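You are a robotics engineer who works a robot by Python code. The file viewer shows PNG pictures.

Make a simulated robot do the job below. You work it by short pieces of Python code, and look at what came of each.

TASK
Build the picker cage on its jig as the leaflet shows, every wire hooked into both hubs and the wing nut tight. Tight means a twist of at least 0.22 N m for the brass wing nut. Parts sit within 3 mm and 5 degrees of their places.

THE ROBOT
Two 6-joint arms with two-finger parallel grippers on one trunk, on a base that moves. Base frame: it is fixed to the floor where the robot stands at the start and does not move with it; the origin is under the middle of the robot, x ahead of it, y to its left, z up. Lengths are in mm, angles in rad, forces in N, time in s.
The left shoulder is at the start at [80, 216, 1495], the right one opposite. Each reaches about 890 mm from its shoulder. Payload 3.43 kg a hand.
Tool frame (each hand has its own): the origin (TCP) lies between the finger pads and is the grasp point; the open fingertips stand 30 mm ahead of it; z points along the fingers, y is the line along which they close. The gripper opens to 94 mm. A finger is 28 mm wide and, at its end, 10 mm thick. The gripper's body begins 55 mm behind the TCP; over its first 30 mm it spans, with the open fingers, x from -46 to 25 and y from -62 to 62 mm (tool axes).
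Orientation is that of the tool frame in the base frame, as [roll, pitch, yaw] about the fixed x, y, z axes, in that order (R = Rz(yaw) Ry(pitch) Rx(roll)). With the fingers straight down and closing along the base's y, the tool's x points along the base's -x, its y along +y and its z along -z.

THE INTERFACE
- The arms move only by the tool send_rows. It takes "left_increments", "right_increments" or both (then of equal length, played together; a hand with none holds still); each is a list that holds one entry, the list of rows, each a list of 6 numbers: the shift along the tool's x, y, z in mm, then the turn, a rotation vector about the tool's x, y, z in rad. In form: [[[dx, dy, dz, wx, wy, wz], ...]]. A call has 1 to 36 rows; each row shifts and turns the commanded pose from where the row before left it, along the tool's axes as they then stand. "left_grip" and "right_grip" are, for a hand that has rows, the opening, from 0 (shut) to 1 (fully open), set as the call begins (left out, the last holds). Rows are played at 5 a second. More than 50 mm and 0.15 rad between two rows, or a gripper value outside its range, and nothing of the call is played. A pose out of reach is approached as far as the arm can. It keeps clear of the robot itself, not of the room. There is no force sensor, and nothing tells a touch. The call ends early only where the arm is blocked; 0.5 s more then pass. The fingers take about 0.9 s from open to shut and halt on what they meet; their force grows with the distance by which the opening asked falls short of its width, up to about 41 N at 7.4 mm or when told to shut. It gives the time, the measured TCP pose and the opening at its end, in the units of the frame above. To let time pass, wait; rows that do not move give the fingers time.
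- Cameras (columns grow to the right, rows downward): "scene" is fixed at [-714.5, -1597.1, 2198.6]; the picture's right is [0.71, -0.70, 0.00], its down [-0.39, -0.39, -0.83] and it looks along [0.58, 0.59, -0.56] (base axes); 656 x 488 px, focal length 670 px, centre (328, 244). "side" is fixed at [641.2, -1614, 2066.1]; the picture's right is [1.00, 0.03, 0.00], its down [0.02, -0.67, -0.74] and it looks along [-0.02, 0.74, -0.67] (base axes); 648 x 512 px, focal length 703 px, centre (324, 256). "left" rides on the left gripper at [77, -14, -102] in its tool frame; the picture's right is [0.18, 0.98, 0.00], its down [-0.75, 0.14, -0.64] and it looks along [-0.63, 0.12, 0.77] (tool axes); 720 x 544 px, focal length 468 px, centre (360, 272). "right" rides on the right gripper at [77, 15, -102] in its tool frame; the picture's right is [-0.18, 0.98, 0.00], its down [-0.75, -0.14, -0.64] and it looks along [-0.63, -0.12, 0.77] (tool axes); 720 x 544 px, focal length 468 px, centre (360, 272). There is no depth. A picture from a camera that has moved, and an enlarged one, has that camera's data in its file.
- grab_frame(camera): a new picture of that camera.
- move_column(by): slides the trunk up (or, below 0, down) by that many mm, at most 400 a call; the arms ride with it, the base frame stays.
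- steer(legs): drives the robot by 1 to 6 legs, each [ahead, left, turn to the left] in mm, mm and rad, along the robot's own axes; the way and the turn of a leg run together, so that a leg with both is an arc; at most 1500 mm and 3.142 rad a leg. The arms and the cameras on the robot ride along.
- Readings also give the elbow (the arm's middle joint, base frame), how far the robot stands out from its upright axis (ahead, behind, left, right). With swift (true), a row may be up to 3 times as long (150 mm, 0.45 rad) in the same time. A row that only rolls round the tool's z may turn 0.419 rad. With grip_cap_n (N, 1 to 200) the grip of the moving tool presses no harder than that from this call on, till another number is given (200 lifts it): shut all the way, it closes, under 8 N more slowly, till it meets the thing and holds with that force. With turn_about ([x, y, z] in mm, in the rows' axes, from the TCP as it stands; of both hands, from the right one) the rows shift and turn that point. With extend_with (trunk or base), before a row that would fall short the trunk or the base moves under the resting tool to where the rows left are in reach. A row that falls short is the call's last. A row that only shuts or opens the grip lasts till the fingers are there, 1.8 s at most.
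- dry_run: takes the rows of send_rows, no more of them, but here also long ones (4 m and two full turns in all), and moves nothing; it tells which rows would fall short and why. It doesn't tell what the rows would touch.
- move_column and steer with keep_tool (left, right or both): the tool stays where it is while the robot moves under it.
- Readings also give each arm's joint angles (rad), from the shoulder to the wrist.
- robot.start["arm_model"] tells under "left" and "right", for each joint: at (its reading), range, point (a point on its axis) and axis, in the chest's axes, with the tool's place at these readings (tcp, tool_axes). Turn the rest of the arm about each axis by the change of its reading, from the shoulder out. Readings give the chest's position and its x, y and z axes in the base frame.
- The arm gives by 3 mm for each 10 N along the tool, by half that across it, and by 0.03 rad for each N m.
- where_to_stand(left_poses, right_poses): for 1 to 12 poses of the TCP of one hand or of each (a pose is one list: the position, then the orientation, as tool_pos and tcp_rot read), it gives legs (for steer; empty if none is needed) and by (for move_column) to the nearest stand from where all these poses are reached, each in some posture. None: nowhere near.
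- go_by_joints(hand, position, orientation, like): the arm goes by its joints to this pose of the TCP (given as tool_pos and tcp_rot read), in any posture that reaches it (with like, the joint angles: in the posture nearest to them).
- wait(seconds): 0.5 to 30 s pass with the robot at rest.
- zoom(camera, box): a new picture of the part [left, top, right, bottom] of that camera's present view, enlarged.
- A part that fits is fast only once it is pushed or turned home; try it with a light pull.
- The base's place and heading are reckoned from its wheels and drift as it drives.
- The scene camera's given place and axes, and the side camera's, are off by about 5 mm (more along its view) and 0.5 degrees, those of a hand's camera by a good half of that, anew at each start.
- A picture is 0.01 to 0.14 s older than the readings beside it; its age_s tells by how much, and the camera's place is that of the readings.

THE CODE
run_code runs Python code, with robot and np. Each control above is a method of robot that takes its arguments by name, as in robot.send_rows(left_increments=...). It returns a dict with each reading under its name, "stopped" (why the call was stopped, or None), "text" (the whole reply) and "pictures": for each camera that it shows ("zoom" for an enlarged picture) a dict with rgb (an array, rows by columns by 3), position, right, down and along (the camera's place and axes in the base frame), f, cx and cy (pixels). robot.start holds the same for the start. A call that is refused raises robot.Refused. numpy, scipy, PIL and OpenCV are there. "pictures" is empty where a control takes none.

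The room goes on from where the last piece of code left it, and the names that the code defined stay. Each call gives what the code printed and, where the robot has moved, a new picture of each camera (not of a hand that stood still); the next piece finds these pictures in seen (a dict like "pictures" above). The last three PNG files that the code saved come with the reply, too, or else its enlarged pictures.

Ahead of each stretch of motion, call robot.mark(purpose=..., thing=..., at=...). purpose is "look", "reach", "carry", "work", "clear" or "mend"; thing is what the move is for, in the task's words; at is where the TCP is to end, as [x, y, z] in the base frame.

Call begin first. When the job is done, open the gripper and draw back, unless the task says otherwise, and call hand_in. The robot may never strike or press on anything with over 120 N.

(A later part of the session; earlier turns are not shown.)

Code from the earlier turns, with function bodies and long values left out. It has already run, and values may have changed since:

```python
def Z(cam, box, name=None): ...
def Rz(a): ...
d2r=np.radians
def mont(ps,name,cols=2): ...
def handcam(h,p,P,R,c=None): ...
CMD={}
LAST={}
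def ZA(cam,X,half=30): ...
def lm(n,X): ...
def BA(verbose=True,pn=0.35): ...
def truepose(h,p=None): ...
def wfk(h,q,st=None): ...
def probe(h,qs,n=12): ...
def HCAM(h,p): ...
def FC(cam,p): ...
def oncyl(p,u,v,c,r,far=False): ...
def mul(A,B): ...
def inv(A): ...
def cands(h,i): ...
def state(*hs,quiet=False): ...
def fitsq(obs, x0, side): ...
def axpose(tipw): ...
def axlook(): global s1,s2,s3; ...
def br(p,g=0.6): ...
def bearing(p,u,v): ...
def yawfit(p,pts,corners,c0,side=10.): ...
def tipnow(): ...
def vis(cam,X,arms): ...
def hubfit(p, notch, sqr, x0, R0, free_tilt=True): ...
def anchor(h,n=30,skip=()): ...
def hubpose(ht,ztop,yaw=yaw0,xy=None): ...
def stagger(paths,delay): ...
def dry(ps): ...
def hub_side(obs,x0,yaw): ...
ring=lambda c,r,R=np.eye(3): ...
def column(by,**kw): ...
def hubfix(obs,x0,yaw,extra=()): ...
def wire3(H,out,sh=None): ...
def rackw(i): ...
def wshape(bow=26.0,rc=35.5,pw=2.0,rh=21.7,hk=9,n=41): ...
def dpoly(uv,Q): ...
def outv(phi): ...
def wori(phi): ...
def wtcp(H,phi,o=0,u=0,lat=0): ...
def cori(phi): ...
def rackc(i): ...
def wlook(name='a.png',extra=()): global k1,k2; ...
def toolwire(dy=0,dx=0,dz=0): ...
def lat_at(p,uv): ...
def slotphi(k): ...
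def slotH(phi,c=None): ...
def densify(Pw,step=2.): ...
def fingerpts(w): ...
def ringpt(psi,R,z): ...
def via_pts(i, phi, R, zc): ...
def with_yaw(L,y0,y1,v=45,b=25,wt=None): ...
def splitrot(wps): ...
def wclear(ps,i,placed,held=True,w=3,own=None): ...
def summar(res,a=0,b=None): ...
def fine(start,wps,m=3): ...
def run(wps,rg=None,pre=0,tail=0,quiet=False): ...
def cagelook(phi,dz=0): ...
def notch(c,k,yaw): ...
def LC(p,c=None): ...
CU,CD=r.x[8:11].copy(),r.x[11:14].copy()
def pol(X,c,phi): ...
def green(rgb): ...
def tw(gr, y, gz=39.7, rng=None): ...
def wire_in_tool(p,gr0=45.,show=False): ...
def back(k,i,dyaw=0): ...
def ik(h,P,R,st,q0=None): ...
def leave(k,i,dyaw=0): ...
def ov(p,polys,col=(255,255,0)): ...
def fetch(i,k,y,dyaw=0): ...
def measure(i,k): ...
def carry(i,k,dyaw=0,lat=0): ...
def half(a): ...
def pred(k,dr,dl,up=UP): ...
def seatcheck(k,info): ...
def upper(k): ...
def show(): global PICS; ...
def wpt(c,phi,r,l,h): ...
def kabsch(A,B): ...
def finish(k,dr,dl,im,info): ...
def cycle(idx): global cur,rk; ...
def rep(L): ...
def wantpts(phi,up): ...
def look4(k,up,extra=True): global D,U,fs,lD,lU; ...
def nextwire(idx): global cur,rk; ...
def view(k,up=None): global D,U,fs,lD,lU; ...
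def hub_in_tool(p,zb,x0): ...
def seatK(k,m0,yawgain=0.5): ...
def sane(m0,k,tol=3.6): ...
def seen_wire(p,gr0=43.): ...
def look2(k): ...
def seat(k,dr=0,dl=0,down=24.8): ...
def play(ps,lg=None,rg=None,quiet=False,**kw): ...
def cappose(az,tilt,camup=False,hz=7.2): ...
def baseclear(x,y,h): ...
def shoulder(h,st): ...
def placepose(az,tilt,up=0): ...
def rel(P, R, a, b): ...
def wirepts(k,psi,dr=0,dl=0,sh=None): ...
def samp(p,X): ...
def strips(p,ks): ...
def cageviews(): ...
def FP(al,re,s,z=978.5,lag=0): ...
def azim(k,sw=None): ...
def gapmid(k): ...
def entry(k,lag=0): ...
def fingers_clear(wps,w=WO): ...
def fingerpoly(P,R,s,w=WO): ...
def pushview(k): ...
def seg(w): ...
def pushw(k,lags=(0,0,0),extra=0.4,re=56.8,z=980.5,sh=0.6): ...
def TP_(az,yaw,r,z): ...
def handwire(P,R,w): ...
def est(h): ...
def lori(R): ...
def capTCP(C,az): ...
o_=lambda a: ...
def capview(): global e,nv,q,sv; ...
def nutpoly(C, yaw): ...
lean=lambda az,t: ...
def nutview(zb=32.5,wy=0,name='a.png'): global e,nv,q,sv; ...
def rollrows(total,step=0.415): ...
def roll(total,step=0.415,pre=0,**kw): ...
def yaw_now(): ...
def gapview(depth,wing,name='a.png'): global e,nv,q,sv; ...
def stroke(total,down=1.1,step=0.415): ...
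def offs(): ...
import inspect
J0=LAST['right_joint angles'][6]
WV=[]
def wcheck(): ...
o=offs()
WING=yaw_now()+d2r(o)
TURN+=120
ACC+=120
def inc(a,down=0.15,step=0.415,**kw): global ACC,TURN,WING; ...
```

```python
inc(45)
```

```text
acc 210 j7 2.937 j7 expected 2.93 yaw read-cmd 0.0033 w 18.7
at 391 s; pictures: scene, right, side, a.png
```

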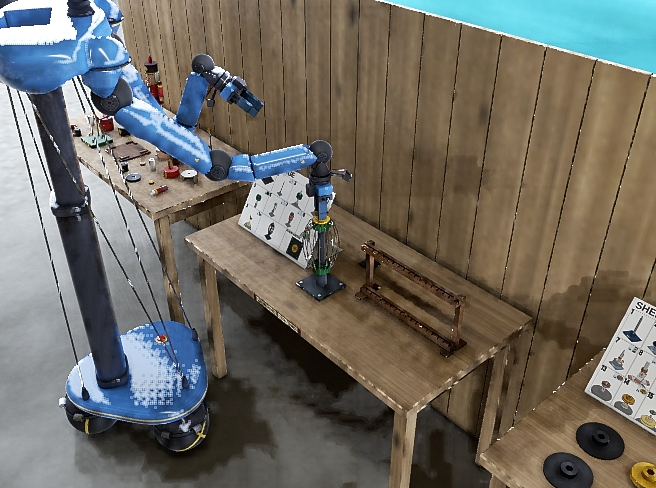

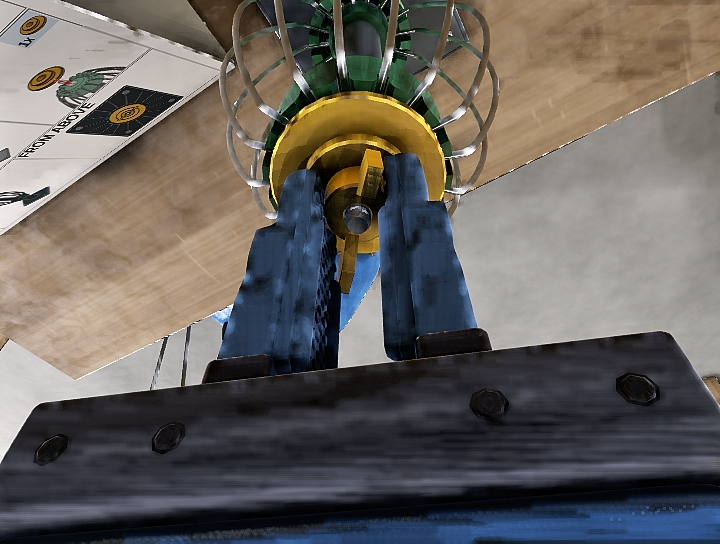

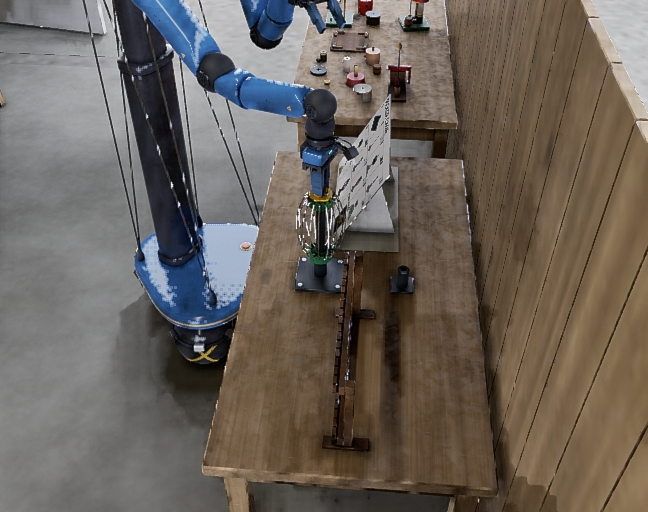

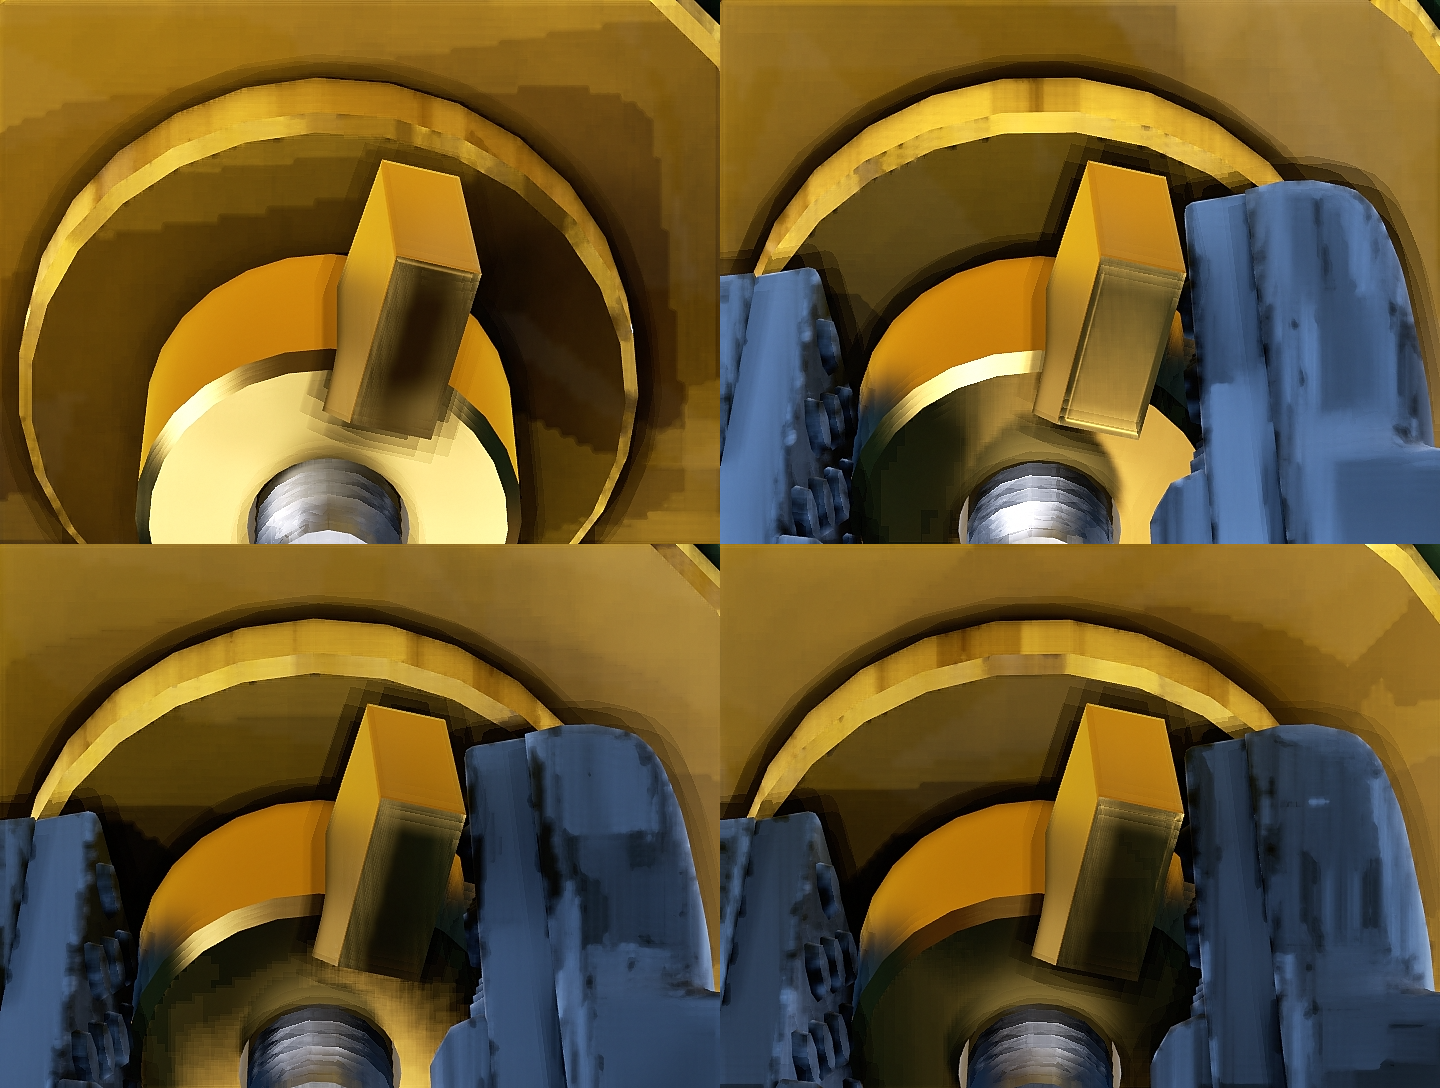

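```python
roll(-d2r(180),pre=3,rg=54)
print(offs(),LAST['right_joint angles'])
J0=LAST['right_joint angles'][6];ACC=0
gapview(17.8,WING)
```

```text
-23.980288463966588 [0.141, 0.747, 0.0, 1.004, 0.005, -1.749, -0.211]
tcp [ 0.9  0.8 42.3] est-cmd [ 1.4 -0.6  0.6] q7 -0.211 w 54.0
at 394 s; pictures: scene, right, side, a.png, b.png
```

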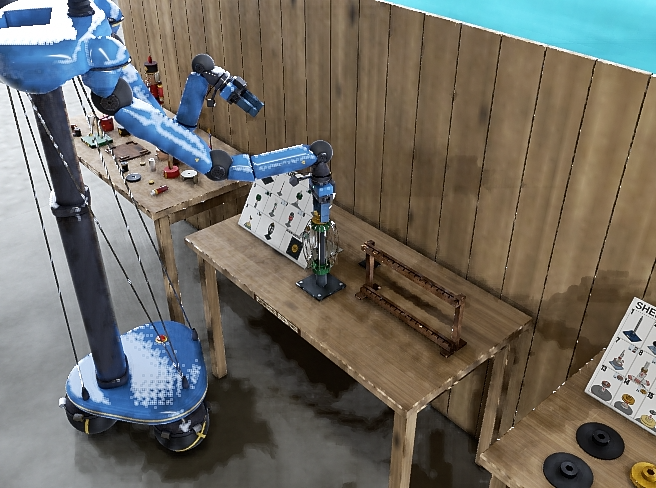

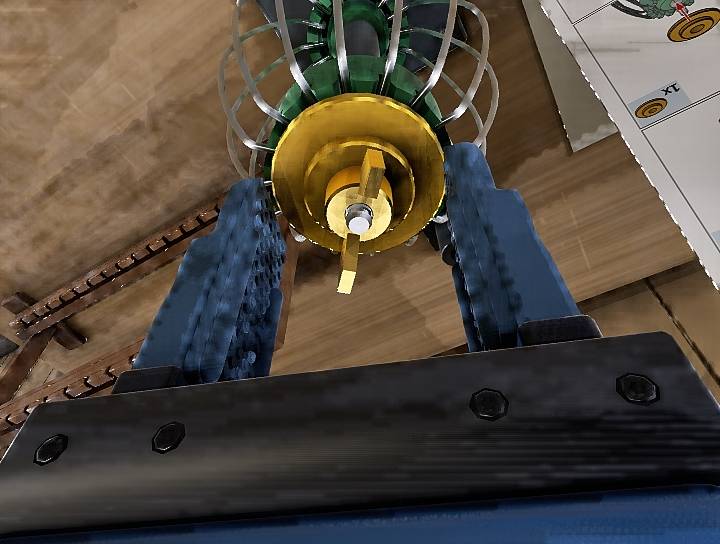

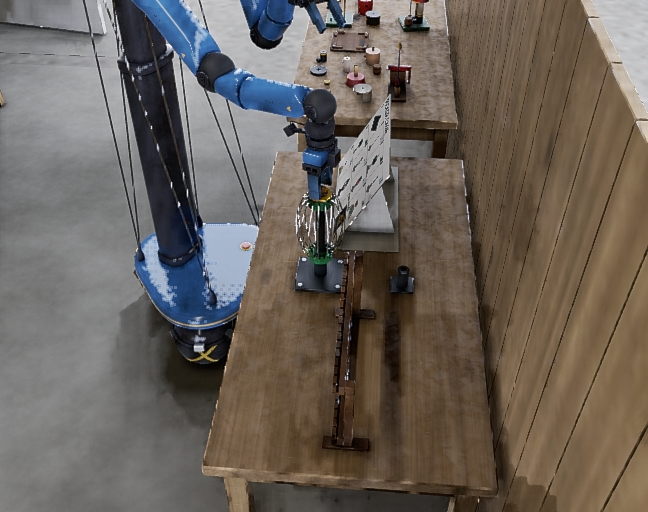

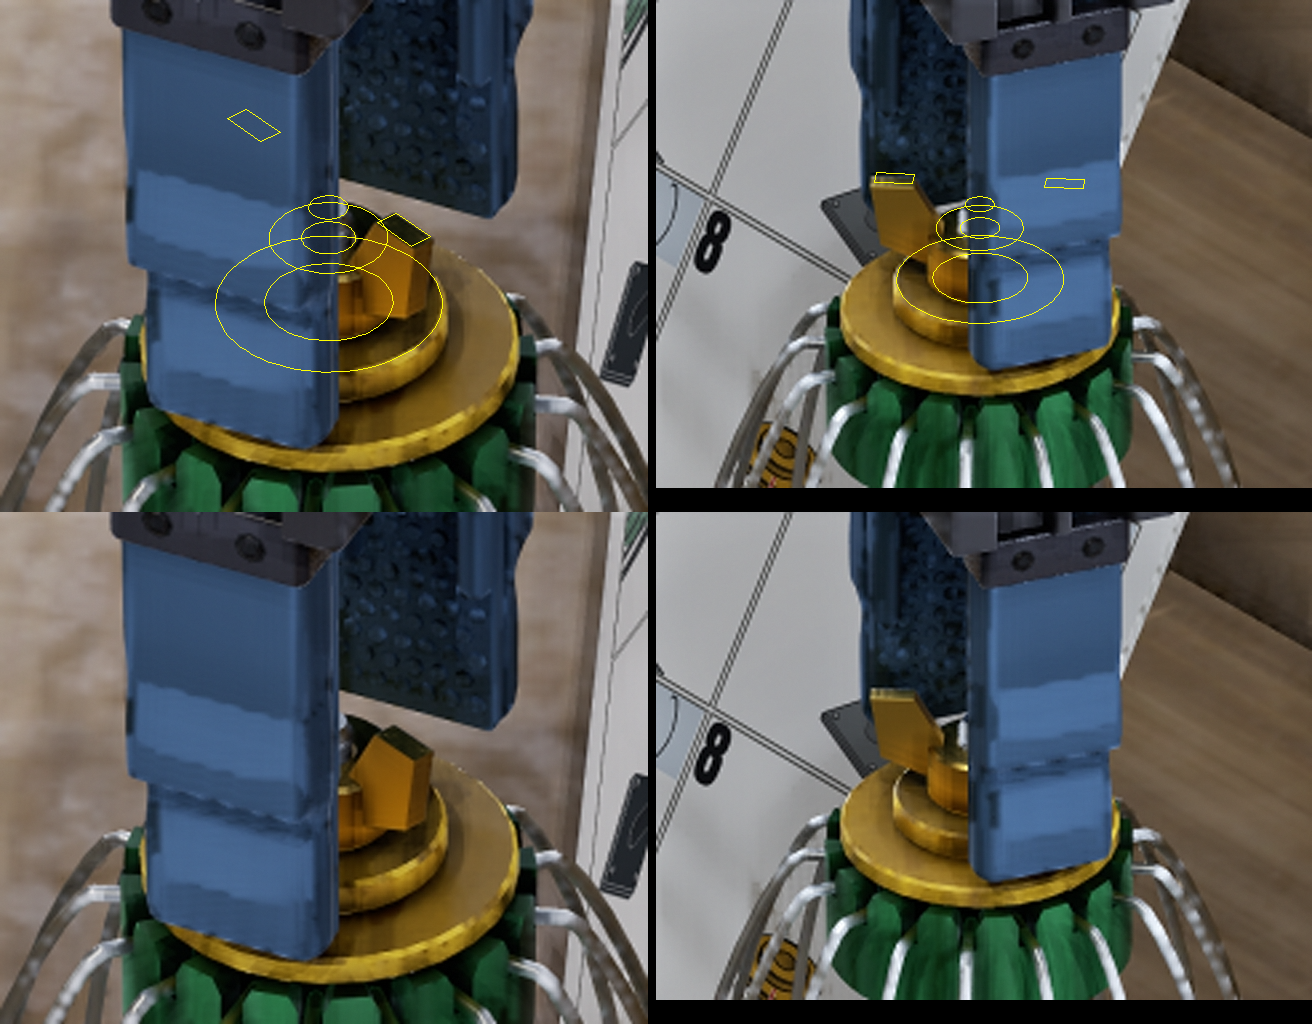

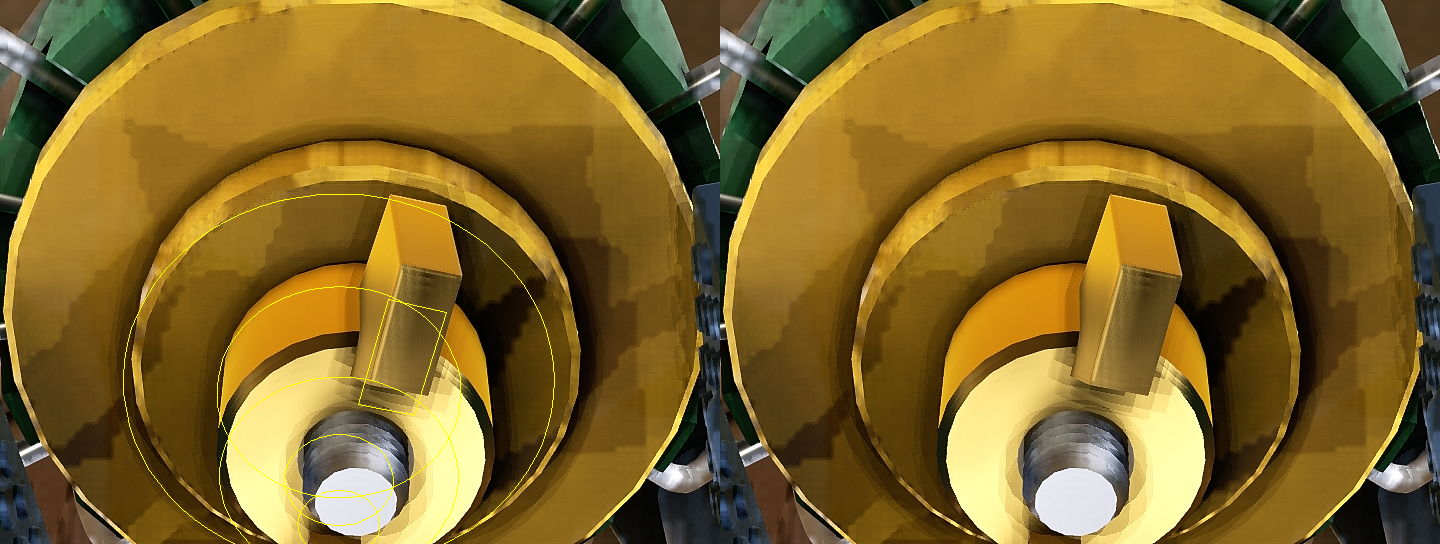

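```python
cv_=cageviews(); mont(strips(cv_[0],range(1,17))+strips(cv_[1],range(1,17)),'a.png',8)
mont(list(cv_),'b.png',2)
```

```text
at 394 s; pictures: a.png, b.png
```

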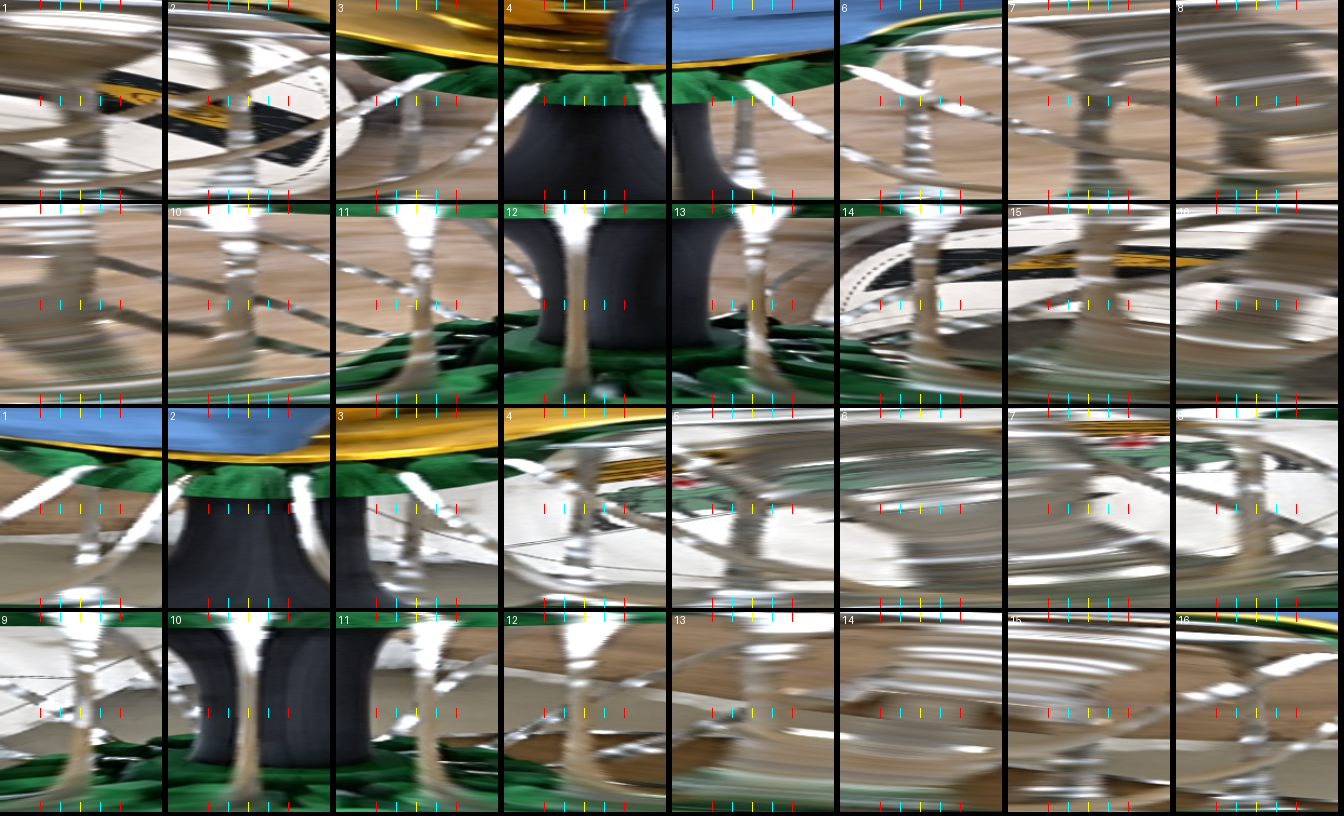

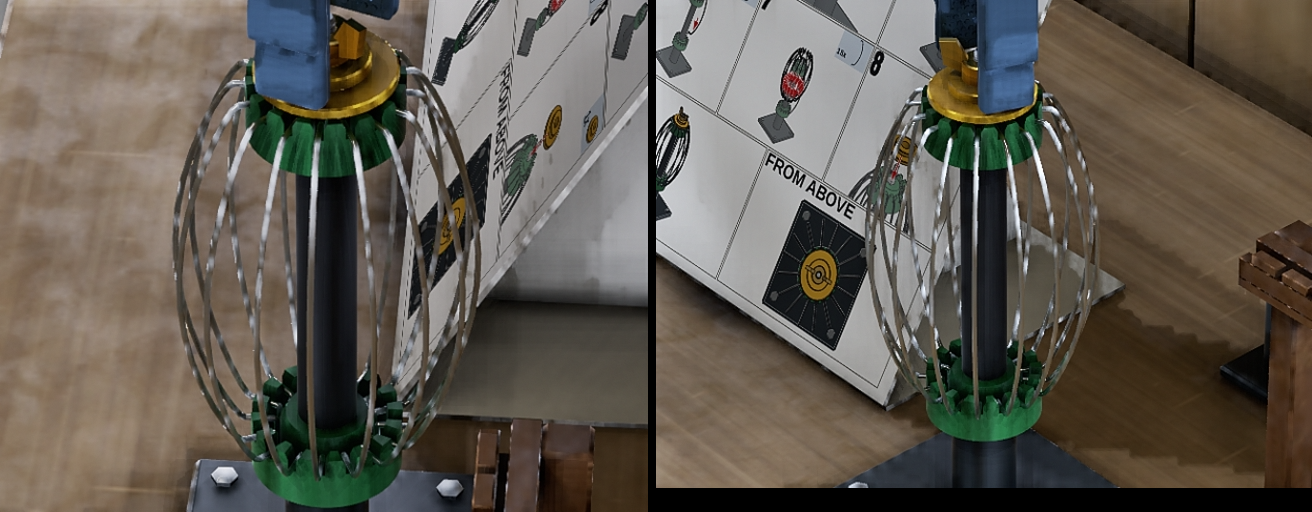

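```python
WV=[];wcheck()
o=offs(); stroke(d2r(45),down=0.15); WING=yaw_now()+d2r(o); TURN+=45;ACC+=45
wcheck()
sv2=FC('side',ZA('side',np.r_[CU[:2],1035],12));nv2=FC('scene',ZA('scene',np.r_[CU[:2],1035],12));mont([sv2,nv2],'b.png',2)
```

```text
acc 0 j7 -0.211 j7 expected -0.211 yaw read-cmd 0.0068 w 54.0
acc 45 j7 0.572 j7 expected 0.574 yaw read-cmd 0.0102 w 19.9
at 398 s; pictures: scene, right, side, a.png, b.png
```

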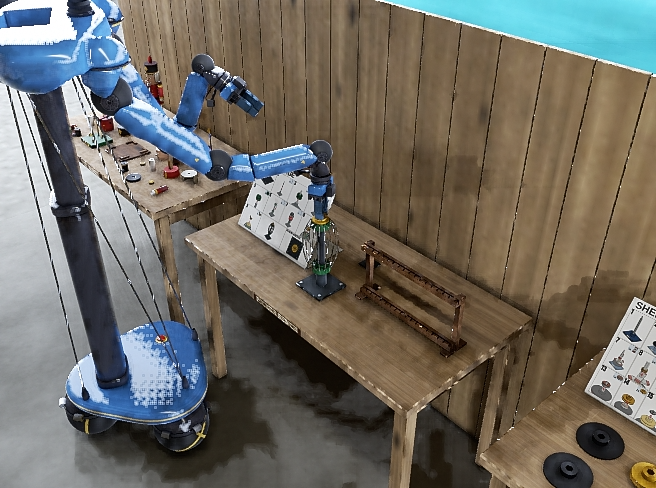

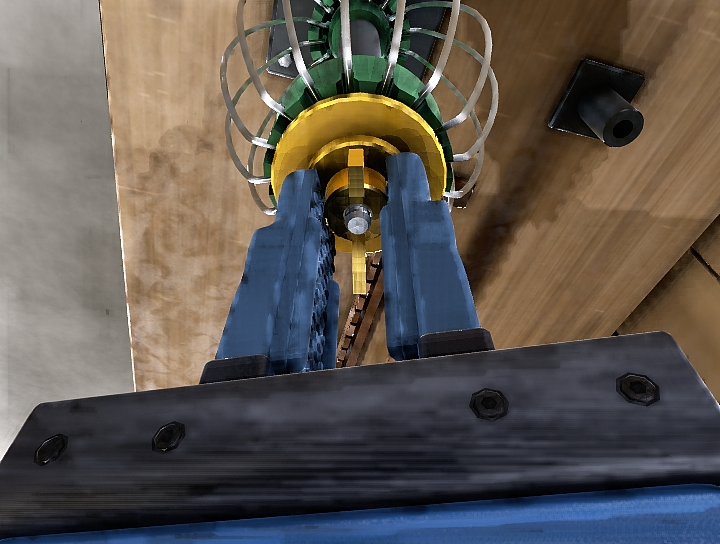

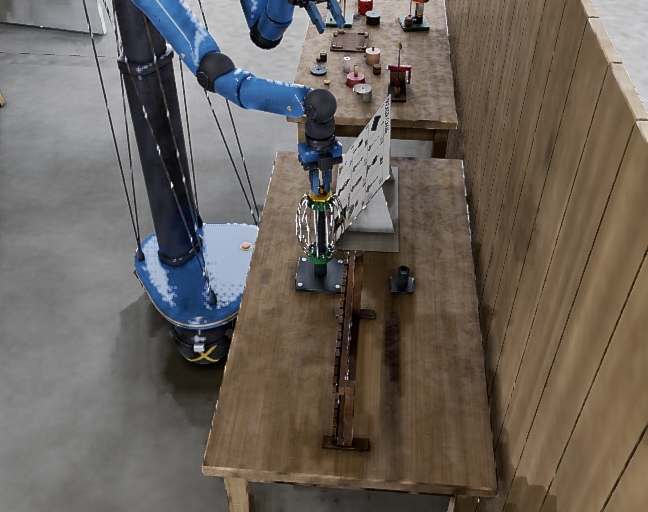

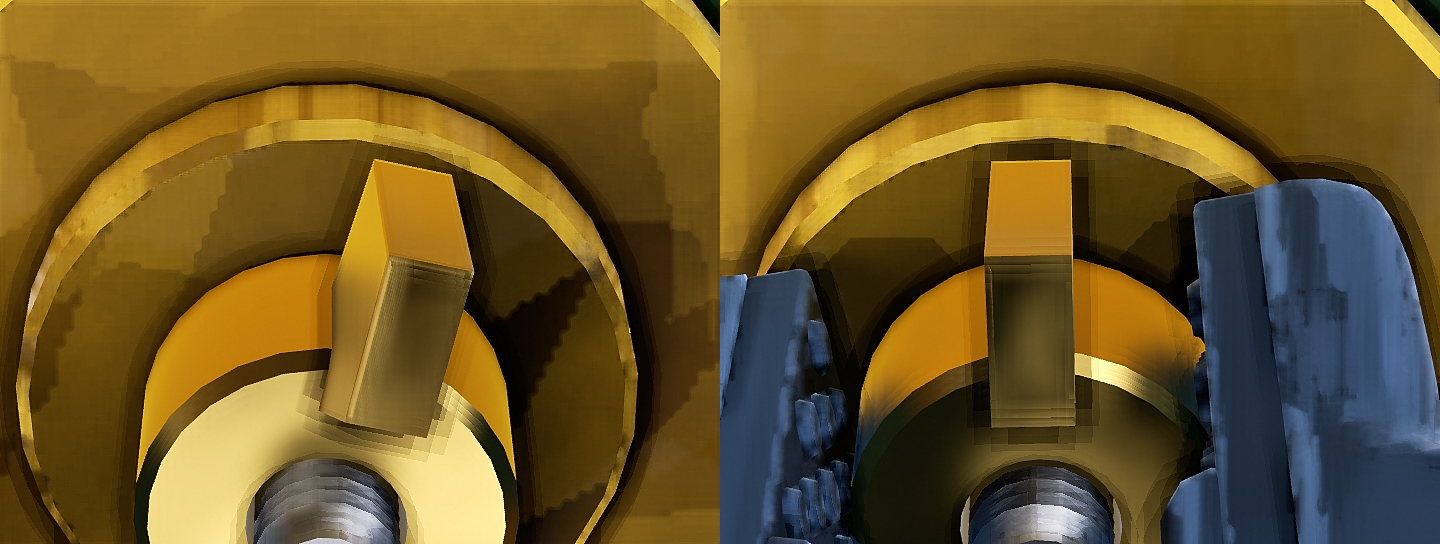

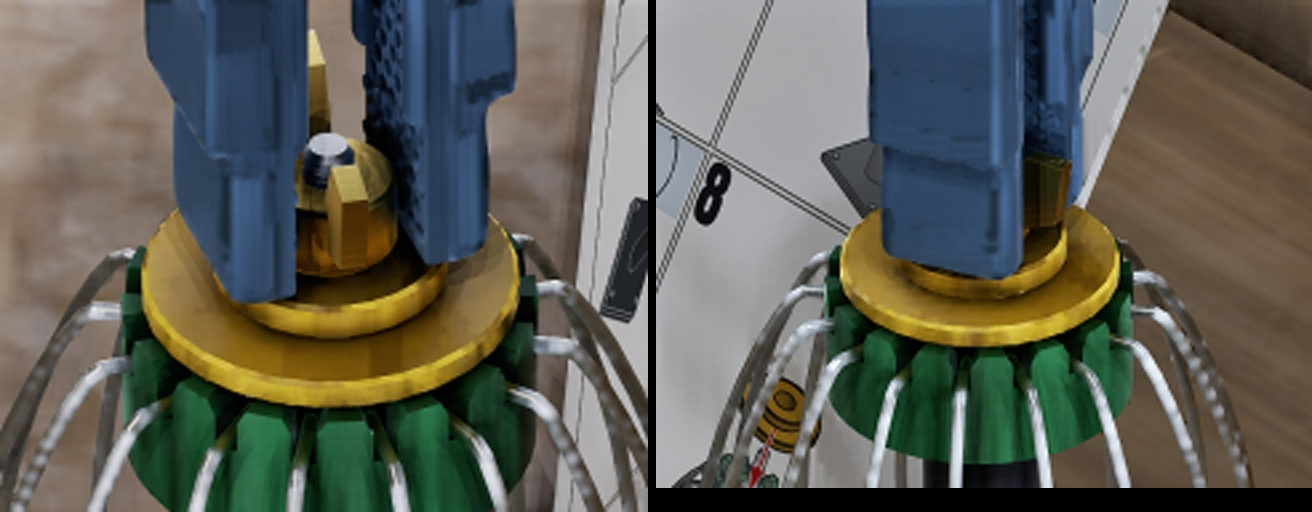

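```python
WING+=d2r(15);print(offs())
roll(d2r(22),step=0.11,pre=2,rg=0,grip_cap_n=36);ACC+=22;TURN+=22
wcheck()
sv2=FC('side',ZA('side',np.r_[CU[:2],1035],12));nv2=FC('scene',ZA('scene',np.r_[CU[:2],1035],12));mont([sv2,nv2],'b.png',2)
print(LAST['right_joint angles'],LAST['right_tcp_rot'],LAST['right_tool_pos'])
```

```text
-8.980288463966588
acc 67 j7 0.96 j7 expected 0.958 yaw read-cmd 0.0061 w 19.2
[0.138, 0.75, 0.0, 0.997, 0.0, -1.749, 0.96] [-3.141, 0.0, 1.555] [602.9, -235.7, 1070.0]
at 400 s; pictures: scene, right, side, a.png, b.png
```

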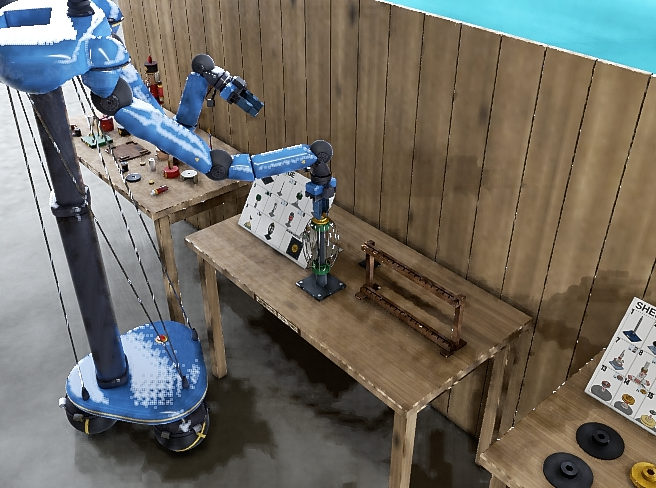

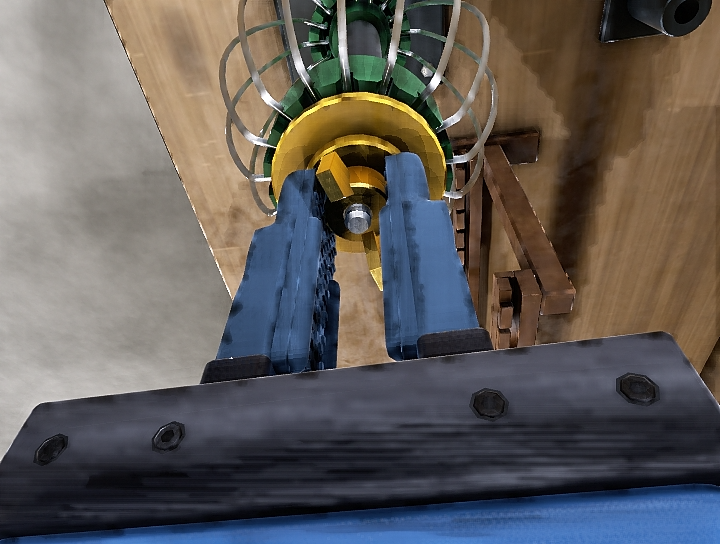

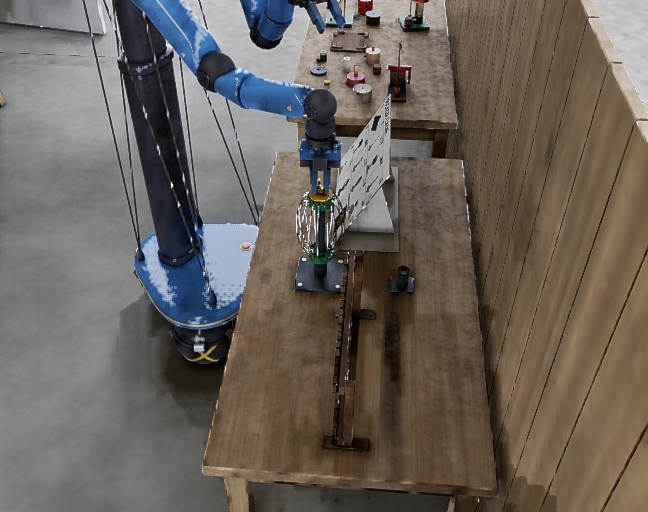

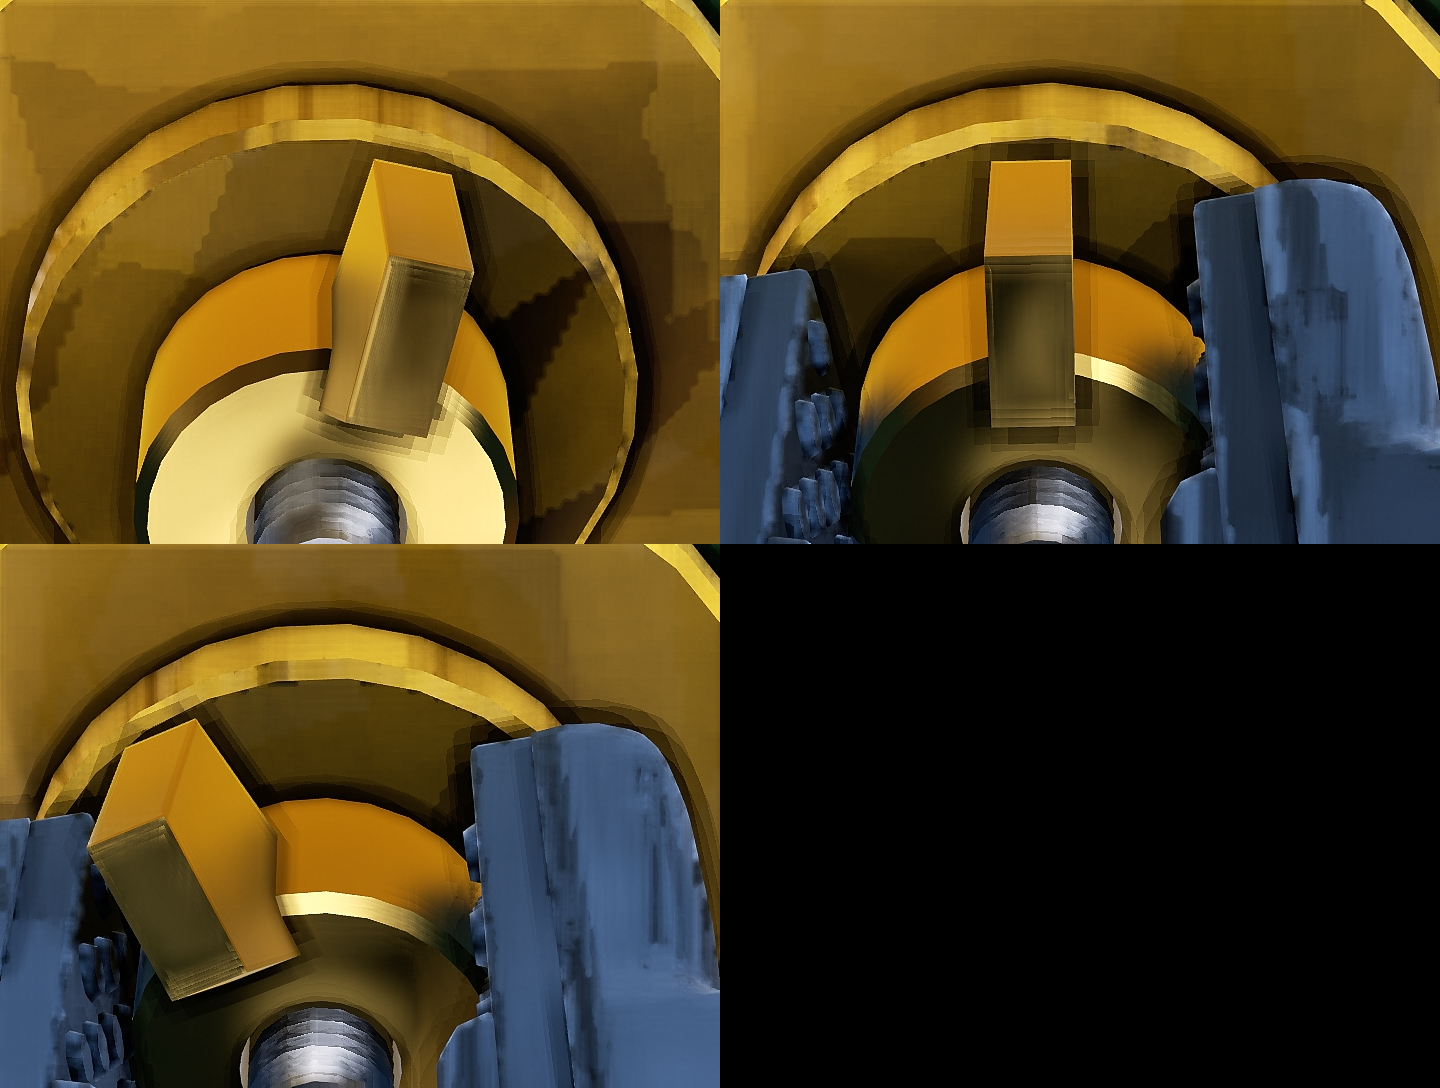

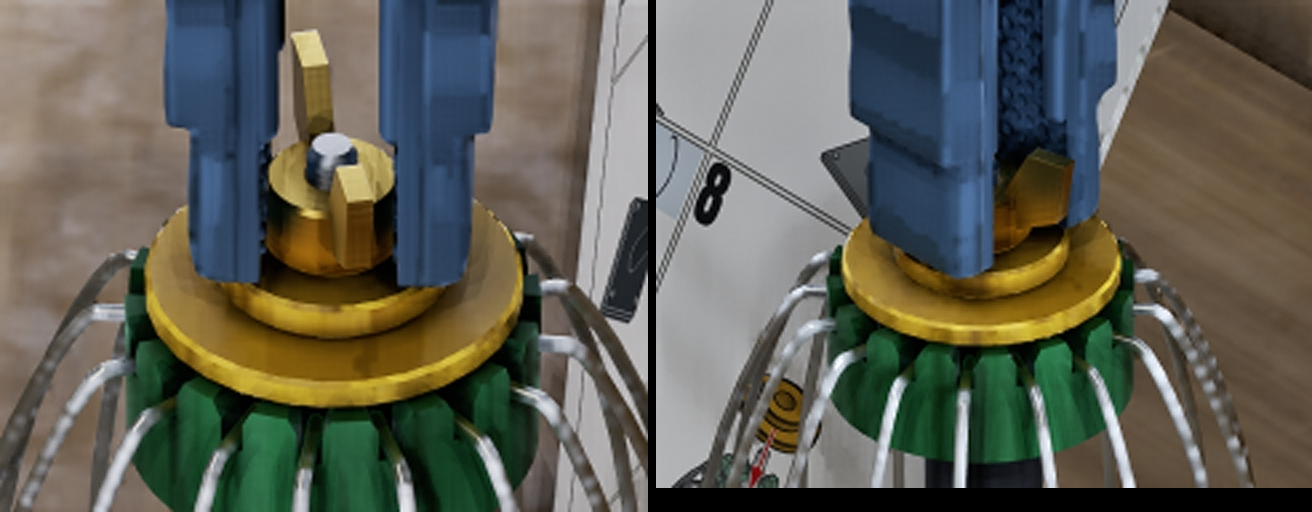

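```python
WING0=WING
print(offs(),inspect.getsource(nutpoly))
state('right',quiet=True);e=est('right')
q=handcam('right',Z('right',[290,120,430,226]),*e)
q2=handcam('right',Z('right',[280,150,440,310]),*e)
# fit: shift the model so its boss matches, then try wing angles
ims=[]
for dw in (-2,0,2):
    pl=nutpoly(CU+[0.9,-0.2,10.6],WING+d2r(dw))
    ims.append(ov(q,pl))
mont(ims+[q2],'a.png',2)
```

```text
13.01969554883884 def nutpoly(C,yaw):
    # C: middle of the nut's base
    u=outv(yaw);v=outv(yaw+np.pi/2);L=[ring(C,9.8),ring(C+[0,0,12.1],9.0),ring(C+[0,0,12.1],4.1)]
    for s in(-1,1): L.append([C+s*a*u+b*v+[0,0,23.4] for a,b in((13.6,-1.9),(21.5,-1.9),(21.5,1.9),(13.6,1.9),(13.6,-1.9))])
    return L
at 400 s; pictures: a.png
```

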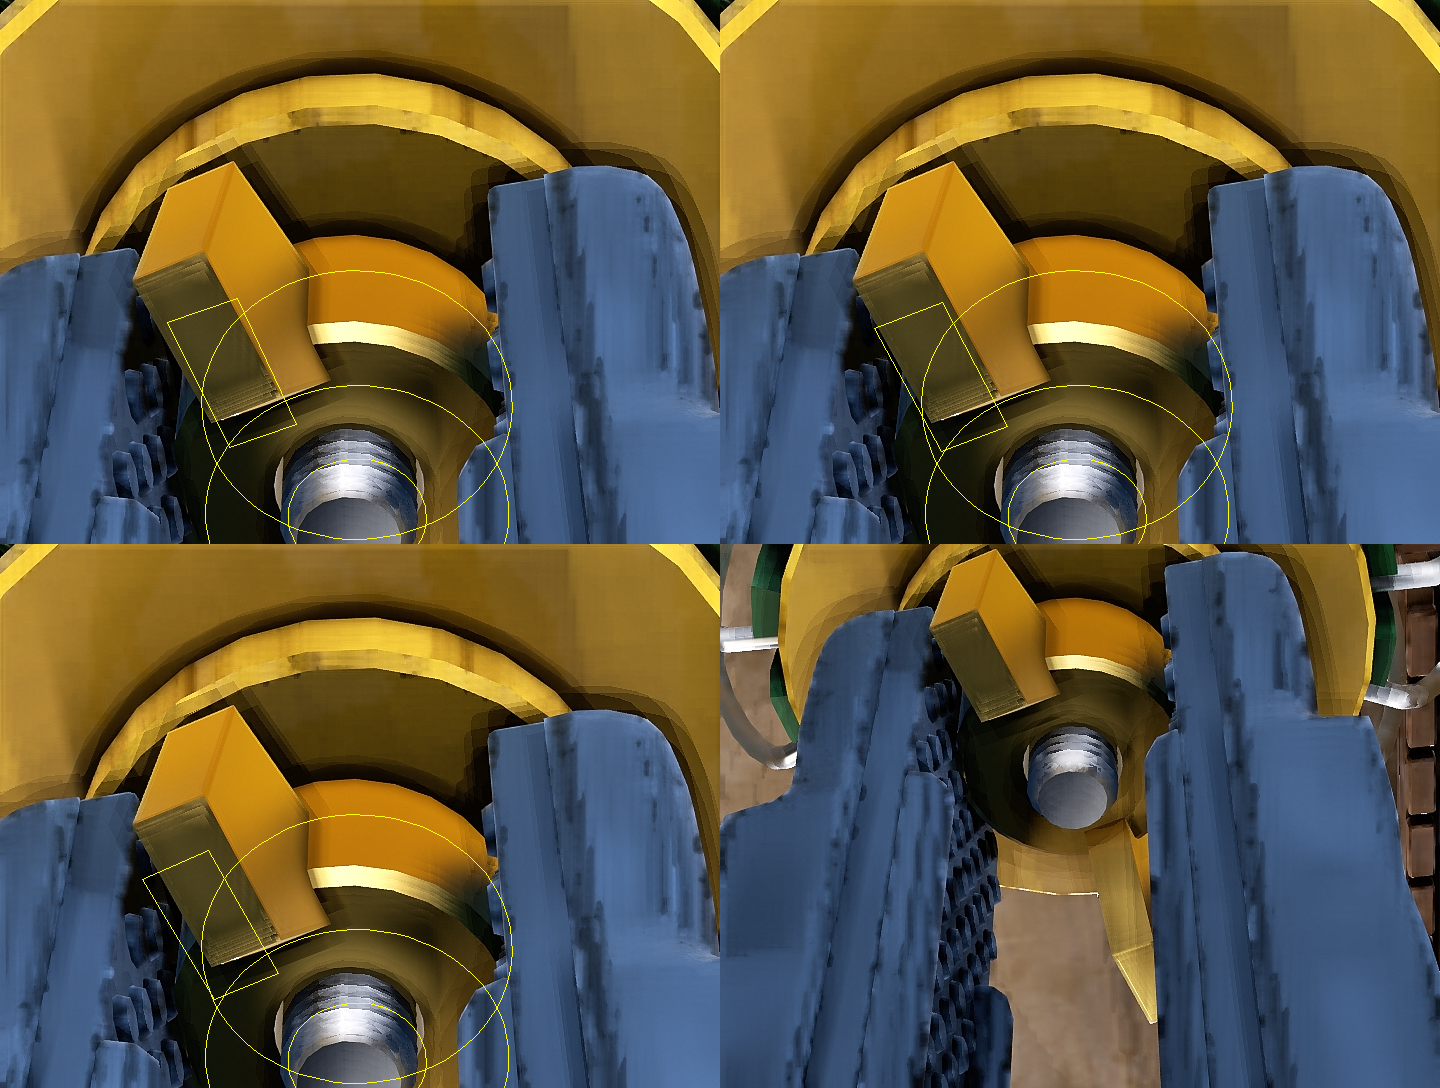

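```python
def fin(a,step=0.07,**kw):
    global ACC,TURN,sv2,nv2
    if d2r(a)>step: roll(d2r(a),step=step,**kw)
    else:
        P,R=CMD['right'];play({'right':[(P,R@Rz(d2r(a)))]},quiet=True,**kw)
    ACC+=a;TURN+=a;wcheck()
    lag=J0+0.008+d2r(ACC)-LAST['right_joint angles'][6]
    print('offs if nut still',round(offs(),1),'lag',round(lag,4),'Nm',round(lag/0.03,2),LAST['right_joint angles'],LAST['right_tool_pos'])
    prev=[sv2,nv2];sv2=FC('side',ZA('side',np.r_[CU[:2],1035],12));nv2=FC('scene',ZA('scene',np.r_[CU[:2],1035],12));mont(prev+[sv2,nv2],'b.png',2)
fin(11)
```

```text
acc 78 j7 1.147 j7 expected 1.15 yaw read-cmd 0.0091 w 18.8
offs if nut still 24.0 lag 0.0114 Nm 0.38 [0.14, 0.745, 0.0, 1.005, 0.0, -1.749, 1.147] [602.6, -235.3, 1068.7]
at 401 s; pictures: scene, right, side, a.png, b.png
```

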